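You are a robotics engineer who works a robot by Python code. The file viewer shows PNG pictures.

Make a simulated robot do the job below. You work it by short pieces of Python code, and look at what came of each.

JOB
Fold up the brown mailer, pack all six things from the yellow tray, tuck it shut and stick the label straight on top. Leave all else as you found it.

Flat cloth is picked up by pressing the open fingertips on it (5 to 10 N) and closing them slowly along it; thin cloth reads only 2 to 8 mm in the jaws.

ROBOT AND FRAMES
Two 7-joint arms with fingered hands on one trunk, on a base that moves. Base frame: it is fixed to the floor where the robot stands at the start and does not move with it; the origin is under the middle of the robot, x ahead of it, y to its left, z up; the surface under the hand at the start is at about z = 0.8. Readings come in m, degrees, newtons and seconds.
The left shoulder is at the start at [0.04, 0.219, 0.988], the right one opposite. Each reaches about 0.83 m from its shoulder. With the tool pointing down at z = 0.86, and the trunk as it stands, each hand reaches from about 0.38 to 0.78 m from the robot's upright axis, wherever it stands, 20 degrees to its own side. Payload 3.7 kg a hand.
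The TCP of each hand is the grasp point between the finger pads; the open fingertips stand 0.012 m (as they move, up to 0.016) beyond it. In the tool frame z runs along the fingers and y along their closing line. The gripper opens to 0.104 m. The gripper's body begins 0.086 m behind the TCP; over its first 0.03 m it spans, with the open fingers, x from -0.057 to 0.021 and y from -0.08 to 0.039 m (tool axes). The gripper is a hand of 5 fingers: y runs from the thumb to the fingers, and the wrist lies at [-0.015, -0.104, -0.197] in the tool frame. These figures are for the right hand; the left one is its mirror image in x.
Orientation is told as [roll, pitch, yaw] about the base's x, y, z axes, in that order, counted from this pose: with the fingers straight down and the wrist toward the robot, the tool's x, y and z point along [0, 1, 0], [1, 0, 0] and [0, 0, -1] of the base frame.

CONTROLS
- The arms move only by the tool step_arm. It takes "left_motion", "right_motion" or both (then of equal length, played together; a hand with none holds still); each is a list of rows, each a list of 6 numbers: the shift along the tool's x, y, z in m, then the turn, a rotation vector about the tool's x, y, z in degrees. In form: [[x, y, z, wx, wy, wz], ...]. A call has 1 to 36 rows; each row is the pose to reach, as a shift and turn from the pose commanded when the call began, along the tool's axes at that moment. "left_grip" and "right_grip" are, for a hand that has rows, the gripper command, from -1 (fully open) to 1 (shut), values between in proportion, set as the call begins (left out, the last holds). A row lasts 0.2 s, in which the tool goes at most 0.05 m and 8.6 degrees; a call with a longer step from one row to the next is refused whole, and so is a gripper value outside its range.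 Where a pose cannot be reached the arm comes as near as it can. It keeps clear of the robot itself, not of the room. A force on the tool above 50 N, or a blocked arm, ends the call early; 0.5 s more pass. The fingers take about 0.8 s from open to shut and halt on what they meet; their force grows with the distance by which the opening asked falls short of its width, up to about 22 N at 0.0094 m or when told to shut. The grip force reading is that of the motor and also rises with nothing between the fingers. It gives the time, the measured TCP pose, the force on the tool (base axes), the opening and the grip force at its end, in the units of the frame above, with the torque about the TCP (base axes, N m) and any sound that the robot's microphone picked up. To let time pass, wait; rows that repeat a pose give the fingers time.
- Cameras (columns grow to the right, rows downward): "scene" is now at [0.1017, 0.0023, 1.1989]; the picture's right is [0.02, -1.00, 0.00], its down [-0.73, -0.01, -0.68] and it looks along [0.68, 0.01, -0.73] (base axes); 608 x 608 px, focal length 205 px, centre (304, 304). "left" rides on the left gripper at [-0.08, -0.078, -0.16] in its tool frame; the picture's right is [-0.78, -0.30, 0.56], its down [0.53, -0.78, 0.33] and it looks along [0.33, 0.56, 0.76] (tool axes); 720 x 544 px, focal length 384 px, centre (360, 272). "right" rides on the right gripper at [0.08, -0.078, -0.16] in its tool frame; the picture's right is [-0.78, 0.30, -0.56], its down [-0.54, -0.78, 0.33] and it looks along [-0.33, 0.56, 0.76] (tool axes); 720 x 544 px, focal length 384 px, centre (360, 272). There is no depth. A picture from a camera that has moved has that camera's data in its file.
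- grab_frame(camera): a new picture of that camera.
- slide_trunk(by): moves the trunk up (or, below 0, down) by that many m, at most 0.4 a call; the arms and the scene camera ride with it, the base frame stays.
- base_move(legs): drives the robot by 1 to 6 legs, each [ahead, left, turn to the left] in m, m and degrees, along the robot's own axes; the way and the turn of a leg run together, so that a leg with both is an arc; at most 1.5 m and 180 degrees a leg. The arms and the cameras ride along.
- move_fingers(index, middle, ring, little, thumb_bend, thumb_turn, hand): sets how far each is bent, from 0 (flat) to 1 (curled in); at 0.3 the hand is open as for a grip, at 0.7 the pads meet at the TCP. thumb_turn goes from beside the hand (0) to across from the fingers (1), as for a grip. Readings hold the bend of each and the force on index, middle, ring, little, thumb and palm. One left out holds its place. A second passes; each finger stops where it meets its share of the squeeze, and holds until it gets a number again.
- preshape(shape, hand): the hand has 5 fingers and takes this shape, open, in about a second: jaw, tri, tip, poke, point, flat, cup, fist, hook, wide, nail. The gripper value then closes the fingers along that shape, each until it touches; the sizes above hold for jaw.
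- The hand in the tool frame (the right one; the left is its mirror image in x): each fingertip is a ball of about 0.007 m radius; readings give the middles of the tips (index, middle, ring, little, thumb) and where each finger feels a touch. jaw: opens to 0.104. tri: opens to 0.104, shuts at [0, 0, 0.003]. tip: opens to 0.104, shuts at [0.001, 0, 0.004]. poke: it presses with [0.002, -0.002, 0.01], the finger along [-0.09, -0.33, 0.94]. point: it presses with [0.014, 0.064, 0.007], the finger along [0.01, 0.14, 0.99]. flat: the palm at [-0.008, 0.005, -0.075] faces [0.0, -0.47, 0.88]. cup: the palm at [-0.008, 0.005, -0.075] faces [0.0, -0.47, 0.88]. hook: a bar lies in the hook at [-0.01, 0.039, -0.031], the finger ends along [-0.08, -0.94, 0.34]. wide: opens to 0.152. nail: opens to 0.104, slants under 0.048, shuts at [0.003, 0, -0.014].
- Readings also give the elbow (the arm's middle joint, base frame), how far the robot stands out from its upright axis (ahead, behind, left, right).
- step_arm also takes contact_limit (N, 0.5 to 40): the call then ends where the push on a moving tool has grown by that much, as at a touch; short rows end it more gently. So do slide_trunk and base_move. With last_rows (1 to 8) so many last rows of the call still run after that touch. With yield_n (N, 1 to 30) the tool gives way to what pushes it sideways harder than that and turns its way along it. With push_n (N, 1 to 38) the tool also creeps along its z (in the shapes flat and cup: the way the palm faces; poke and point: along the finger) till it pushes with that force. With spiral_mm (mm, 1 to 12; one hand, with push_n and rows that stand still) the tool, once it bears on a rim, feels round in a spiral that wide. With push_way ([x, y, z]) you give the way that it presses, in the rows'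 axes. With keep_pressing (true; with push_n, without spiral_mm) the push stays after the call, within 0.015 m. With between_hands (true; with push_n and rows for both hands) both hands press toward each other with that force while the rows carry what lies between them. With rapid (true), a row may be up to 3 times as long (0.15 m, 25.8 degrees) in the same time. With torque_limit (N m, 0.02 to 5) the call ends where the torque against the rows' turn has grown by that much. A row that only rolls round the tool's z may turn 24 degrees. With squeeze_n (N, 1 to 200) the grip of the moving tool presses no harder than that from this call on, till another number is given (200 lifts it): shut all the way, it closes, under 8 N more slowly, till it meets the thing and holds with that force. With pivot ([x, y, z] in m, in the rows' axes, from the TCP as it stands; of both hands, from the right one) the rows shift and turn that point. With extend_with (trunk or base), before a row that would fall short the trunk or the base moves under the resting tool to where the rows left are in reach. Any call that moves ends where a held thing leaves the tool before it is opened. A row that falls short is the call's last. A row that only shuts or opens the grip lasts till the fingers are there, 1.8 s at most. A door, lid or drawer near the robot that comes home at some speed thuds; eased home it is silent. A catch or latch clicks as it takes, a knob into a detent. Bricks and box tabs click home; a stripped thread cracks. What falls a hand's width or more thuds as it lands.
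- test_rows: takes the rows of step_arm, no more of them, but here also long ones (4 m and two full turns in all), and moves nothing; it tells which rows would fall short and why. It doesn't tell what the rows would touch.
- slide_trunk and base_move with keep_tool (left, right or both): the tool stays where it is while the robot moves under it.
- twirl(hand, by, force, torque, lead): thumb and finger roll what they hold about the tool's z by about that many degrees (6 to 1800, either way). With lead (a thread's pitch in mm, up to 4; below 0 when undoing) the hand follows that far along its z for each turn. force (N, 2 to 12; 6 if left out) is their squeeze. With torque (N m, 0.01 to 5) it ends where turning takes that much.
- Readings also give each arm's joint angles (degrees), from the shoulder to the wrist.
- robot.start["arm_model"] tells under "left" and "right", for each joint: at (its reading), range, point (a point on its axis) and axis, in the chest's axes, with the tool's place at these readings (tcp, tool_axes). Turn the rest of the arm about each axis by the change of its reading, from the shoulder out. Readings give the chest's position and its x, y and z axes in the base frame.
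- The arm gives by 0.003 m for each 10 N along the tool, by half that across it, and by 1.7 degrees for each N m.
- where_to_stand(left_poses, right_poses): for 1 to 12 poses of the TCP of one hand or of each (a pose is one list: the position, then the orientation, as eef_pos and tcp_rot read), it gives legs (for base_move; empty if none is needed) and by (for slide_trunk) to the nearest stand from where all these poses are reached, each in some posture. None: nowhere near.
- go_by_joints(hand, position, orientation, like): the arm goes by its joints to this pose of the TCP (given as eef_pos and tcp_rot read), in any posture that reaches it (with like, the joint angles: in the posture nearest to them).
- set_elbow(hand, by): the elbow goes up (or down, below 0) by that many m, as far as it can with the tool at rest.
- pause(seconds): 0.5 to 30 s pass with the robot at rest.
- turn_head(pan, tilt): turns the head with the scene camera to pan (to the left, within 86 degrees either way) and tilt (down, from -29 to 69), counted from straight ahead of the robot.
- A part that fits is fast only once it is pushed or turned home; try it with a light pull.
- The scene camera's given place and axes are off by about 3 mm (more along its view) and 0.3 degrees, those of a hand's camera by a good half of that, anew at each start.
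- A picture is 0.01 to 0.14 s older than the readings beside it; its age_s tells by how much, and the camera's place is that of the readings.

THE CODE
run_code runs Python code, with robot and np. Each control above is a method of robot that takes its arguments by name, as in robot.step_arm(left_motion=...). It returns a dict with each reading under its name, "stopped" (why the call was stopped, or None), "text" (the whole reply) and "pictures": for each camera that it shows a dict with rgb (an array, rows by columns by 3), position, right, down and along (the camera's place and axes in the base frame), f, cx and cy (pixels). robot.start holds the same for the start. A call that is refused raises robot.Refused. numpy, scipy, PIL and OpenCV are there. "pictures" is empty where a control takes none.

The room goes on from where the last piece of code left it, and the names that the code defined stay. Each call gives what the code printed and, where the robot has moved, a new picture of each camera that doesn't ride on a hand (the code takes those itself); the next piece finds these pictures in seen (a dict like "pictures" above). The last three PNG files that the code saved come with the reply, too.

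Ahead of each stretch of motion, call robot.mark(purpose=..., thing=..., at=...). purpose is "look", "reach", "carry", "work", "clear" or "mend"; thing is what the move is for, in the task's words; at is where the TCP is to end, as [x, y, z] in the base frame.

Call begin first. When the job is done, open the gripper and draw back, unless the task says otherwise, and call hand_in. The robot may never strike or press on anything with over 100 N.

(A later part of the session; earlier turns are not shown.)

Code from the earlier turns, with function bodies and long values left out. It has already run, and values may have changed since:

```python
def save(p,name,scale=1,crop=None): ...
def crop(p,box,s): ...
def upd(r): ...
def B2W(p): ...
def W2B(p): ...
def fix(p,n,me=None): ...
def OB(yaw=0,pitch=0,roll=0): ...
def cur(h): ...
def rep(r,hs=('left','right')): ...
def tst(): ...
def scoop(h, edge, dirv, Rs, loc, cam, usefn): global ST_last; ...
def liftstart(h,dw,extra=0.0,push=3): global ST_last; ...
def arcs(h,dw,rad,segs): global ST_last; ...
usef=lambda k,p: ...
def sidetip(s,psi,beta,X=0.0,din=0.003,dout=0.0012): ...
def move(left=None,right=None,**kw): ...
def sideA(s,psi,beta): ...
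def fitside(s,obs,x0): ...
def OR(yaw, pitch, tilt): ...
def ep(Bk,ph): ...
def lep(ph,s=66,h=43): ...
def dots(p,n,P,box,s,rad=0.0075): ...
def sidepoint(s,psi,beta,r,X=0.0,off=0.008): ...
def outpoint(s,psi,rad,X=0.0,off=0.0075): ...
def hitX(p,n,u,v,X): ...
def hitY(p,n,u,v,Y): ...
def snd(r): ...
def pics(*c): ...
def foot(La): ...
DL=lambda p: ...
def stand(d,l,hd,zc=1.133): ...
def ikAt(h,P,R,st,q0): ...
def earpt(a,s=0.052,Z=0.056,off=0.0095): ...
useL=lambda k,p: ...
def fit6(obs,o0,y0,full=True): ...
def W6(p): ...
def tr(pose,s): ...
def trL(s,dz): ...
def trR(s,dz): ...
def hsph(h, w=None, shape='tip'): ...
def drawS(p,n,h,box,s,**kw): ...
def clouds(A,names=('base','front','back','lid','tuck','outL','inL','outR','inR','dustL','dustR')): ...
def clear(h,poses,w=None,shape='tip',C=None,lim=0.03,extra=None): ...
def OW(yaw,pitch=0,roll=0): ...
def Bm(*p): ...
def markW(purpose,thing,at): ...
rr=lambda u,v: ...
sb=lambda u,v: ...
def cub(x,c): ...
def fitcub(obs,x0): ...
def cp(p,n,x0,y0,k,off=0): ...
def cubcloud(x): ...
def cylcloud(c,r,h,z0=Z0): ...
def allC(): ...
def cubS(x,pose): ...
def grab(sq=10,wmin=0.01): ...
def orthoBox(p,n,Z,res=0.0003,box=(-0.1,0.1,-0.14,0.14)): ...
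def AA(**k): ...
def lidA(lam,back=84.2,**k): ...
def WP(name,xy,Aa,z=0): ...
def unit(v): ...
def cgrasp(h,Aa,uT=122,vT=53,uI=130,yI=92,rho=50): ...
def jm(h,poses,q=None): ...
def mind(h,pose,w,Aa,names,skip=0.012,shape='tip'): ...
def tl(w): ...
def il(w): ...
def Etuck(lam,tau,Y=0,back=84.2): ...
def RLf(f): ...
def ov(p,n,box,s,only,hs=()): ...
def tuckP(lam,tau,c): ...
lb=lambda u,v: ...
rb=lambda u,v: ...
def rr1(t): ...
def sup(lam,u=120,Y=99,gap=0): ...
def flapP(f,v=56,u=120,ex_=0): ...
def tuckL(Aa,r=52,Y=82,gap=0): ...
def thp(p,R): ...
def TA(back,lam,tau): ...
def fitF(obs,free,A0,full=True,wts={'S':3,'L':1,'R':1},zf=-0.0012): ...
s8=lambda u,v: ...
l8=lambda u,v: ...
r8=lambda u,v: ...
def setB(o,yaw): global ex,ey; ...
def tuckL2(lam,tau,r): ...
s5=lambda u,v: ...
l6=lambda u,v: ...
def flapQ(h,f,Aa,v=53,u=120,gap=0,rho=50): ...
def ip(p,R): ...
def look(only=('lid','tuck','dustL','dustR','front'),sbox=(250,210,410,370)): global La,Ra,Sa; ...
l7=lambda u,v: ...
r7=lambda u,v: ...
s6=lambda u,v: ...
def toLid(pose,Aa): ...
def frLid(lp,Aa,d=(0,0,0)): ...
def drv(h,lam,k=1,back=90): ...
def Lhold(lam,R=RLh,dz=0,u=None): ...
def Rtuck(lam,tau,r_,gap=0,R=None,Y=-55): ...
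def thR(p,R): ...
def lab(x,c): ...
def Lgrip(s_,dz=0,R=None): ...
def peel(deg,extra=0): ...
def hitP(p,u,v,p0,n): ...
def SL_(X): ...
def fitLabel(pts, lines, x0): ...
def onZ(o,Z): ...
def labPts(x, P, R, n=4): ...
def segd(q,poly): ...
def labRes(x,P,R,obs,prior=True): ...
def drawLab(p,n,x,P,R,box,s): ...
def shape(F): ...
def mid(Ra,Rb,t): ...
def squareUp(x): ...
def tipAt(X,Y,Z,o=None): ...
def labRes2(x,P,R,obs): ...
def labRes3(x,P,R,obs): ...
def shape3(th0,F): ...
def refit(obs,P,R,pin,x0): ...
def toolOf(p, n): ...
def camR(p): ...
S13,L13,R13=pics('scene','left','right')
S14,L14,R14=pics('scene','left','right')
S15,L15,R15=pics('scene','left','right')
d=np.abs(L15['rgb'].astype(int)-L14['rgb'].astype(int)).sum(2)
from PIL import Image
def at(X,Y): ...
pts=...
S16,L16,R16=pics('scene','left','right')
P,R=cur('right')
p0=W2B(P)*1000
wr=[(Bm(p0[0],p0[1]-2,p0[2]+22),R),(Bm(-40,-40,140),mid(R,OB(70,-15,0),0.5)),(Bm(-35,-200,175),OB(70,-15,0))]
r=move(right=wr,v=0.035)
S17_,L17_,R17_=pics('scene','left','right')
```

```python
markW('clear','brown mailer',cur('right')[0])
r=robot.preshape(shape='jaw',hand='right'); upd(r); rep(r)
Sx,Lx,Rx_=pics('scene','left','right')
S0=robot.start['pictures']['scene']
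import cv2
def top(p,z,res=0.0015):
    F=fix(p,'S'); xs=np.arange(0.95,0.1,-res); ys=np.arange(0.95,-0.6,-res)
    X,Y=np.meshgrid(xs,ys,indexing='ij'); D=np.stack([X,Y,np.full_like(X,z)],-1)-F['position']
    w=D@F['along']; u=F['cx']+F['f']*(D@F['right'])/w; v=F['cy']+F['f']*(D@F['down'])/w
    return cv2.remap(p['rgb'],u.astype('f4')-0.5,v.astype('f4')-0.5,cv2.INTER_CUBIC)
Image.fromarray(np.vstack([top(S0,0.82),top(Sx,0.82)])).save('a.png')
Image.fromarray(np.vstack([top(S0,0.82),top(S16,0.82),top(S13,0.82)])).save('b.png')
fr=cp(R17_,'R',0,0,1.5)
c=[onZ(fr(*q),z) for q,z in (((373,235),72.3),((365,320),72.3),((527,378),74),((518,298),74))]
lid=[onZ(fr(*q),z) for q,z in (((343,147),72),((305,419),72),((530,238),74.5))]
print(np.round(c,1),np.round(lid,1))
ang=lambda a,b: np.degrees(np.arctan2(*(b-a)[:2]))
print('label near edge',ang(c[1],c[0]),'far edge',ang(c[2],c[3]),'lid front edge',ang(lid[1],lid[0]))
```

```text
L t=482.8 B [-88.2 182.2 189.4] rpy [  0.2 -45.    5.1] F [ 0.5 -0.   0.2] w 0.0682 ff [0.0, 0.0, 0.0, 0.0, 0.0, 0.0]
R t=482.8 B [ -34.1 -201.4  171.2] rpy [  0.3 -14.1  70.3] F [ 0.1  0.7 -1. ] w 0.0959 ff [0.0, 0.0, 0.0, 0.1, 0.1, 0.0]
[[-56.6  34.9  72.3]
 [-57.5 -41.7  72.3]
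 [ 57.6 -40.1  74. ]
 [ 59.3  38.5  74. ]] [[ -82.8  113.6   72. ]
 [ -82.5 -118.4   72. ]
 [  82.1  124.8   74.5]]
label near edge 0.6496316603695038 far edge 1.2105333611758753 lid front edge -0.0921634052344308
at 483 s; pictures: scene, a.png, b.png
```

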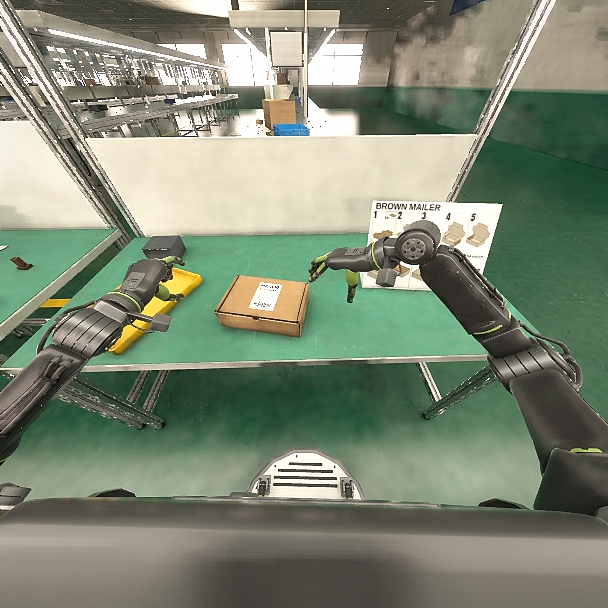

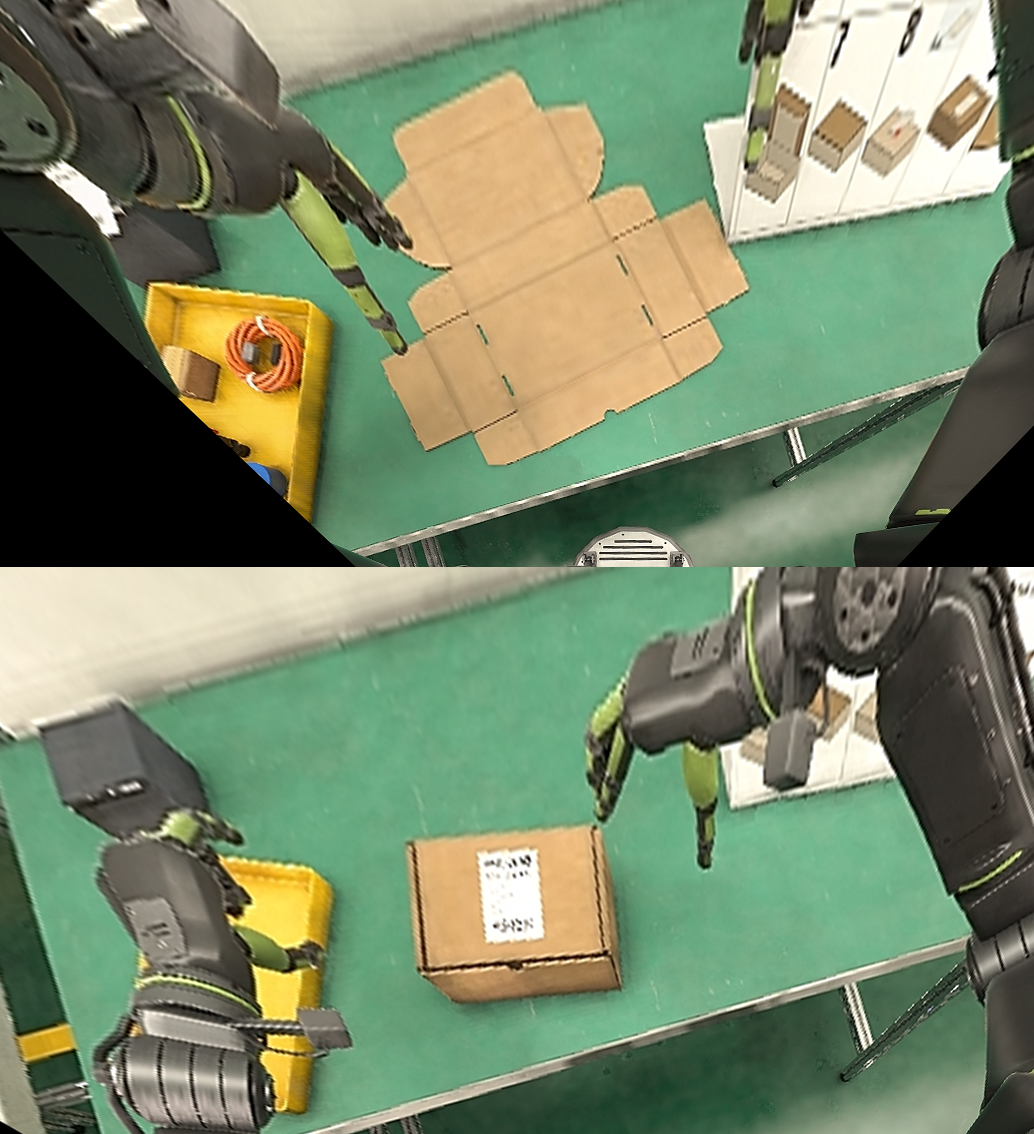

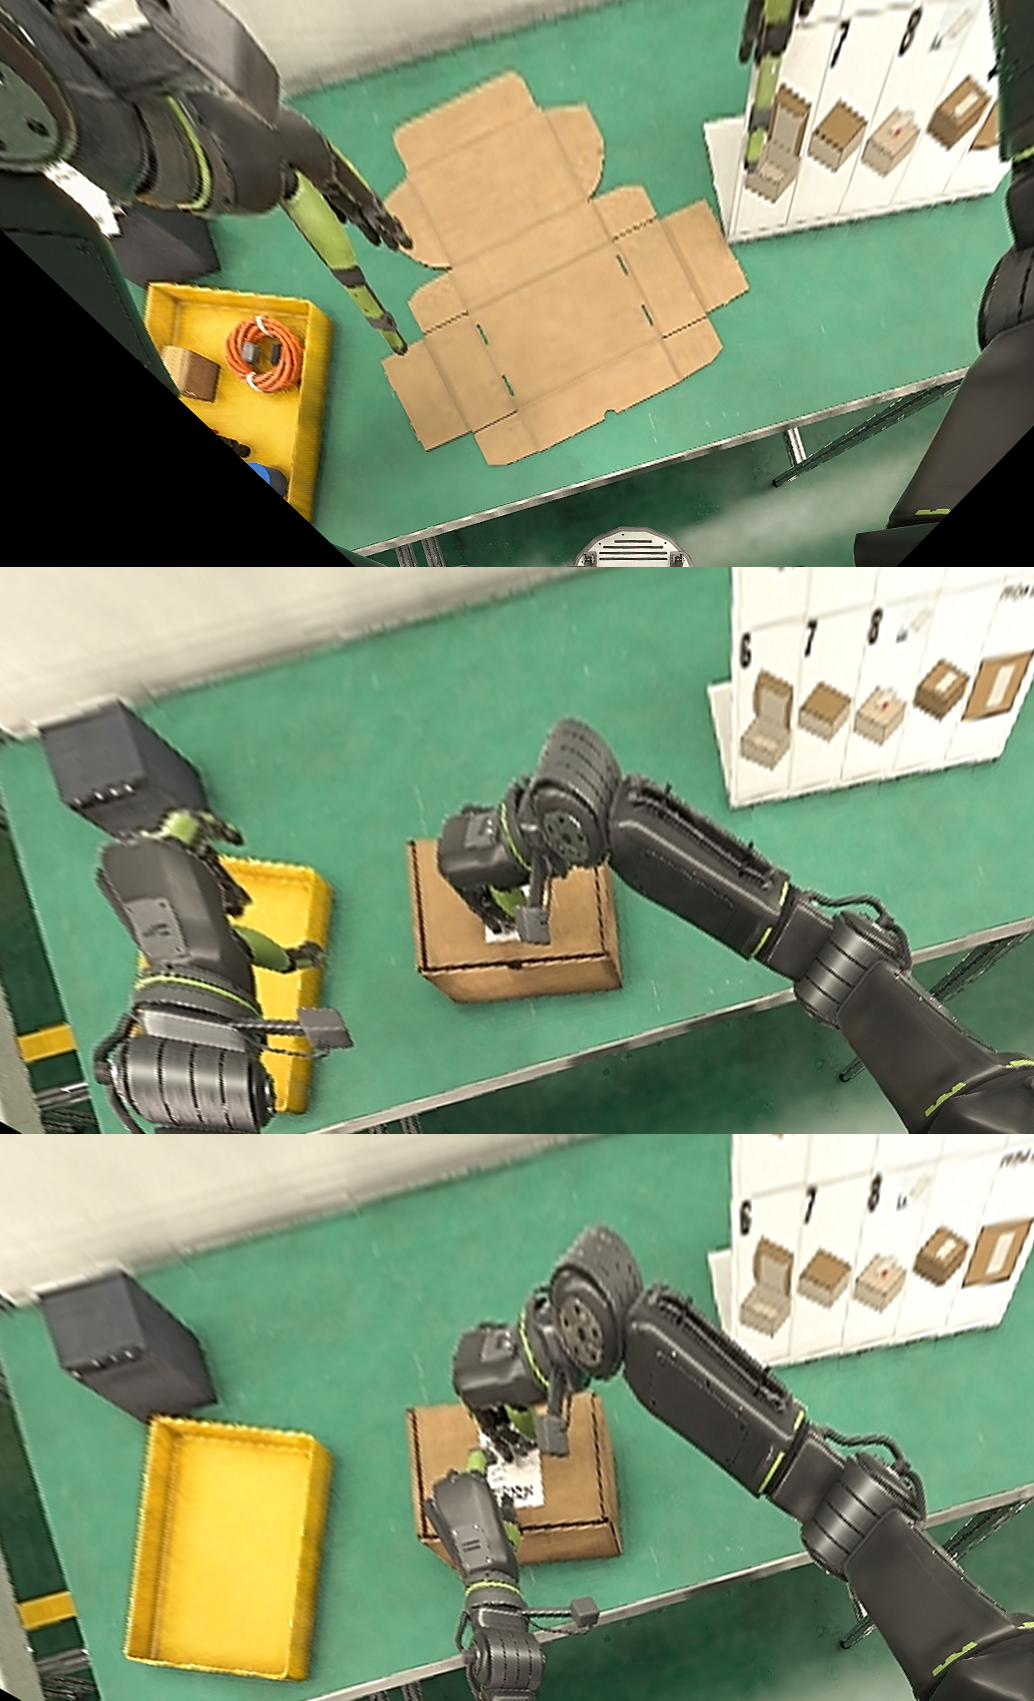

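Request:
hand_in()

```text
Handed in.
```

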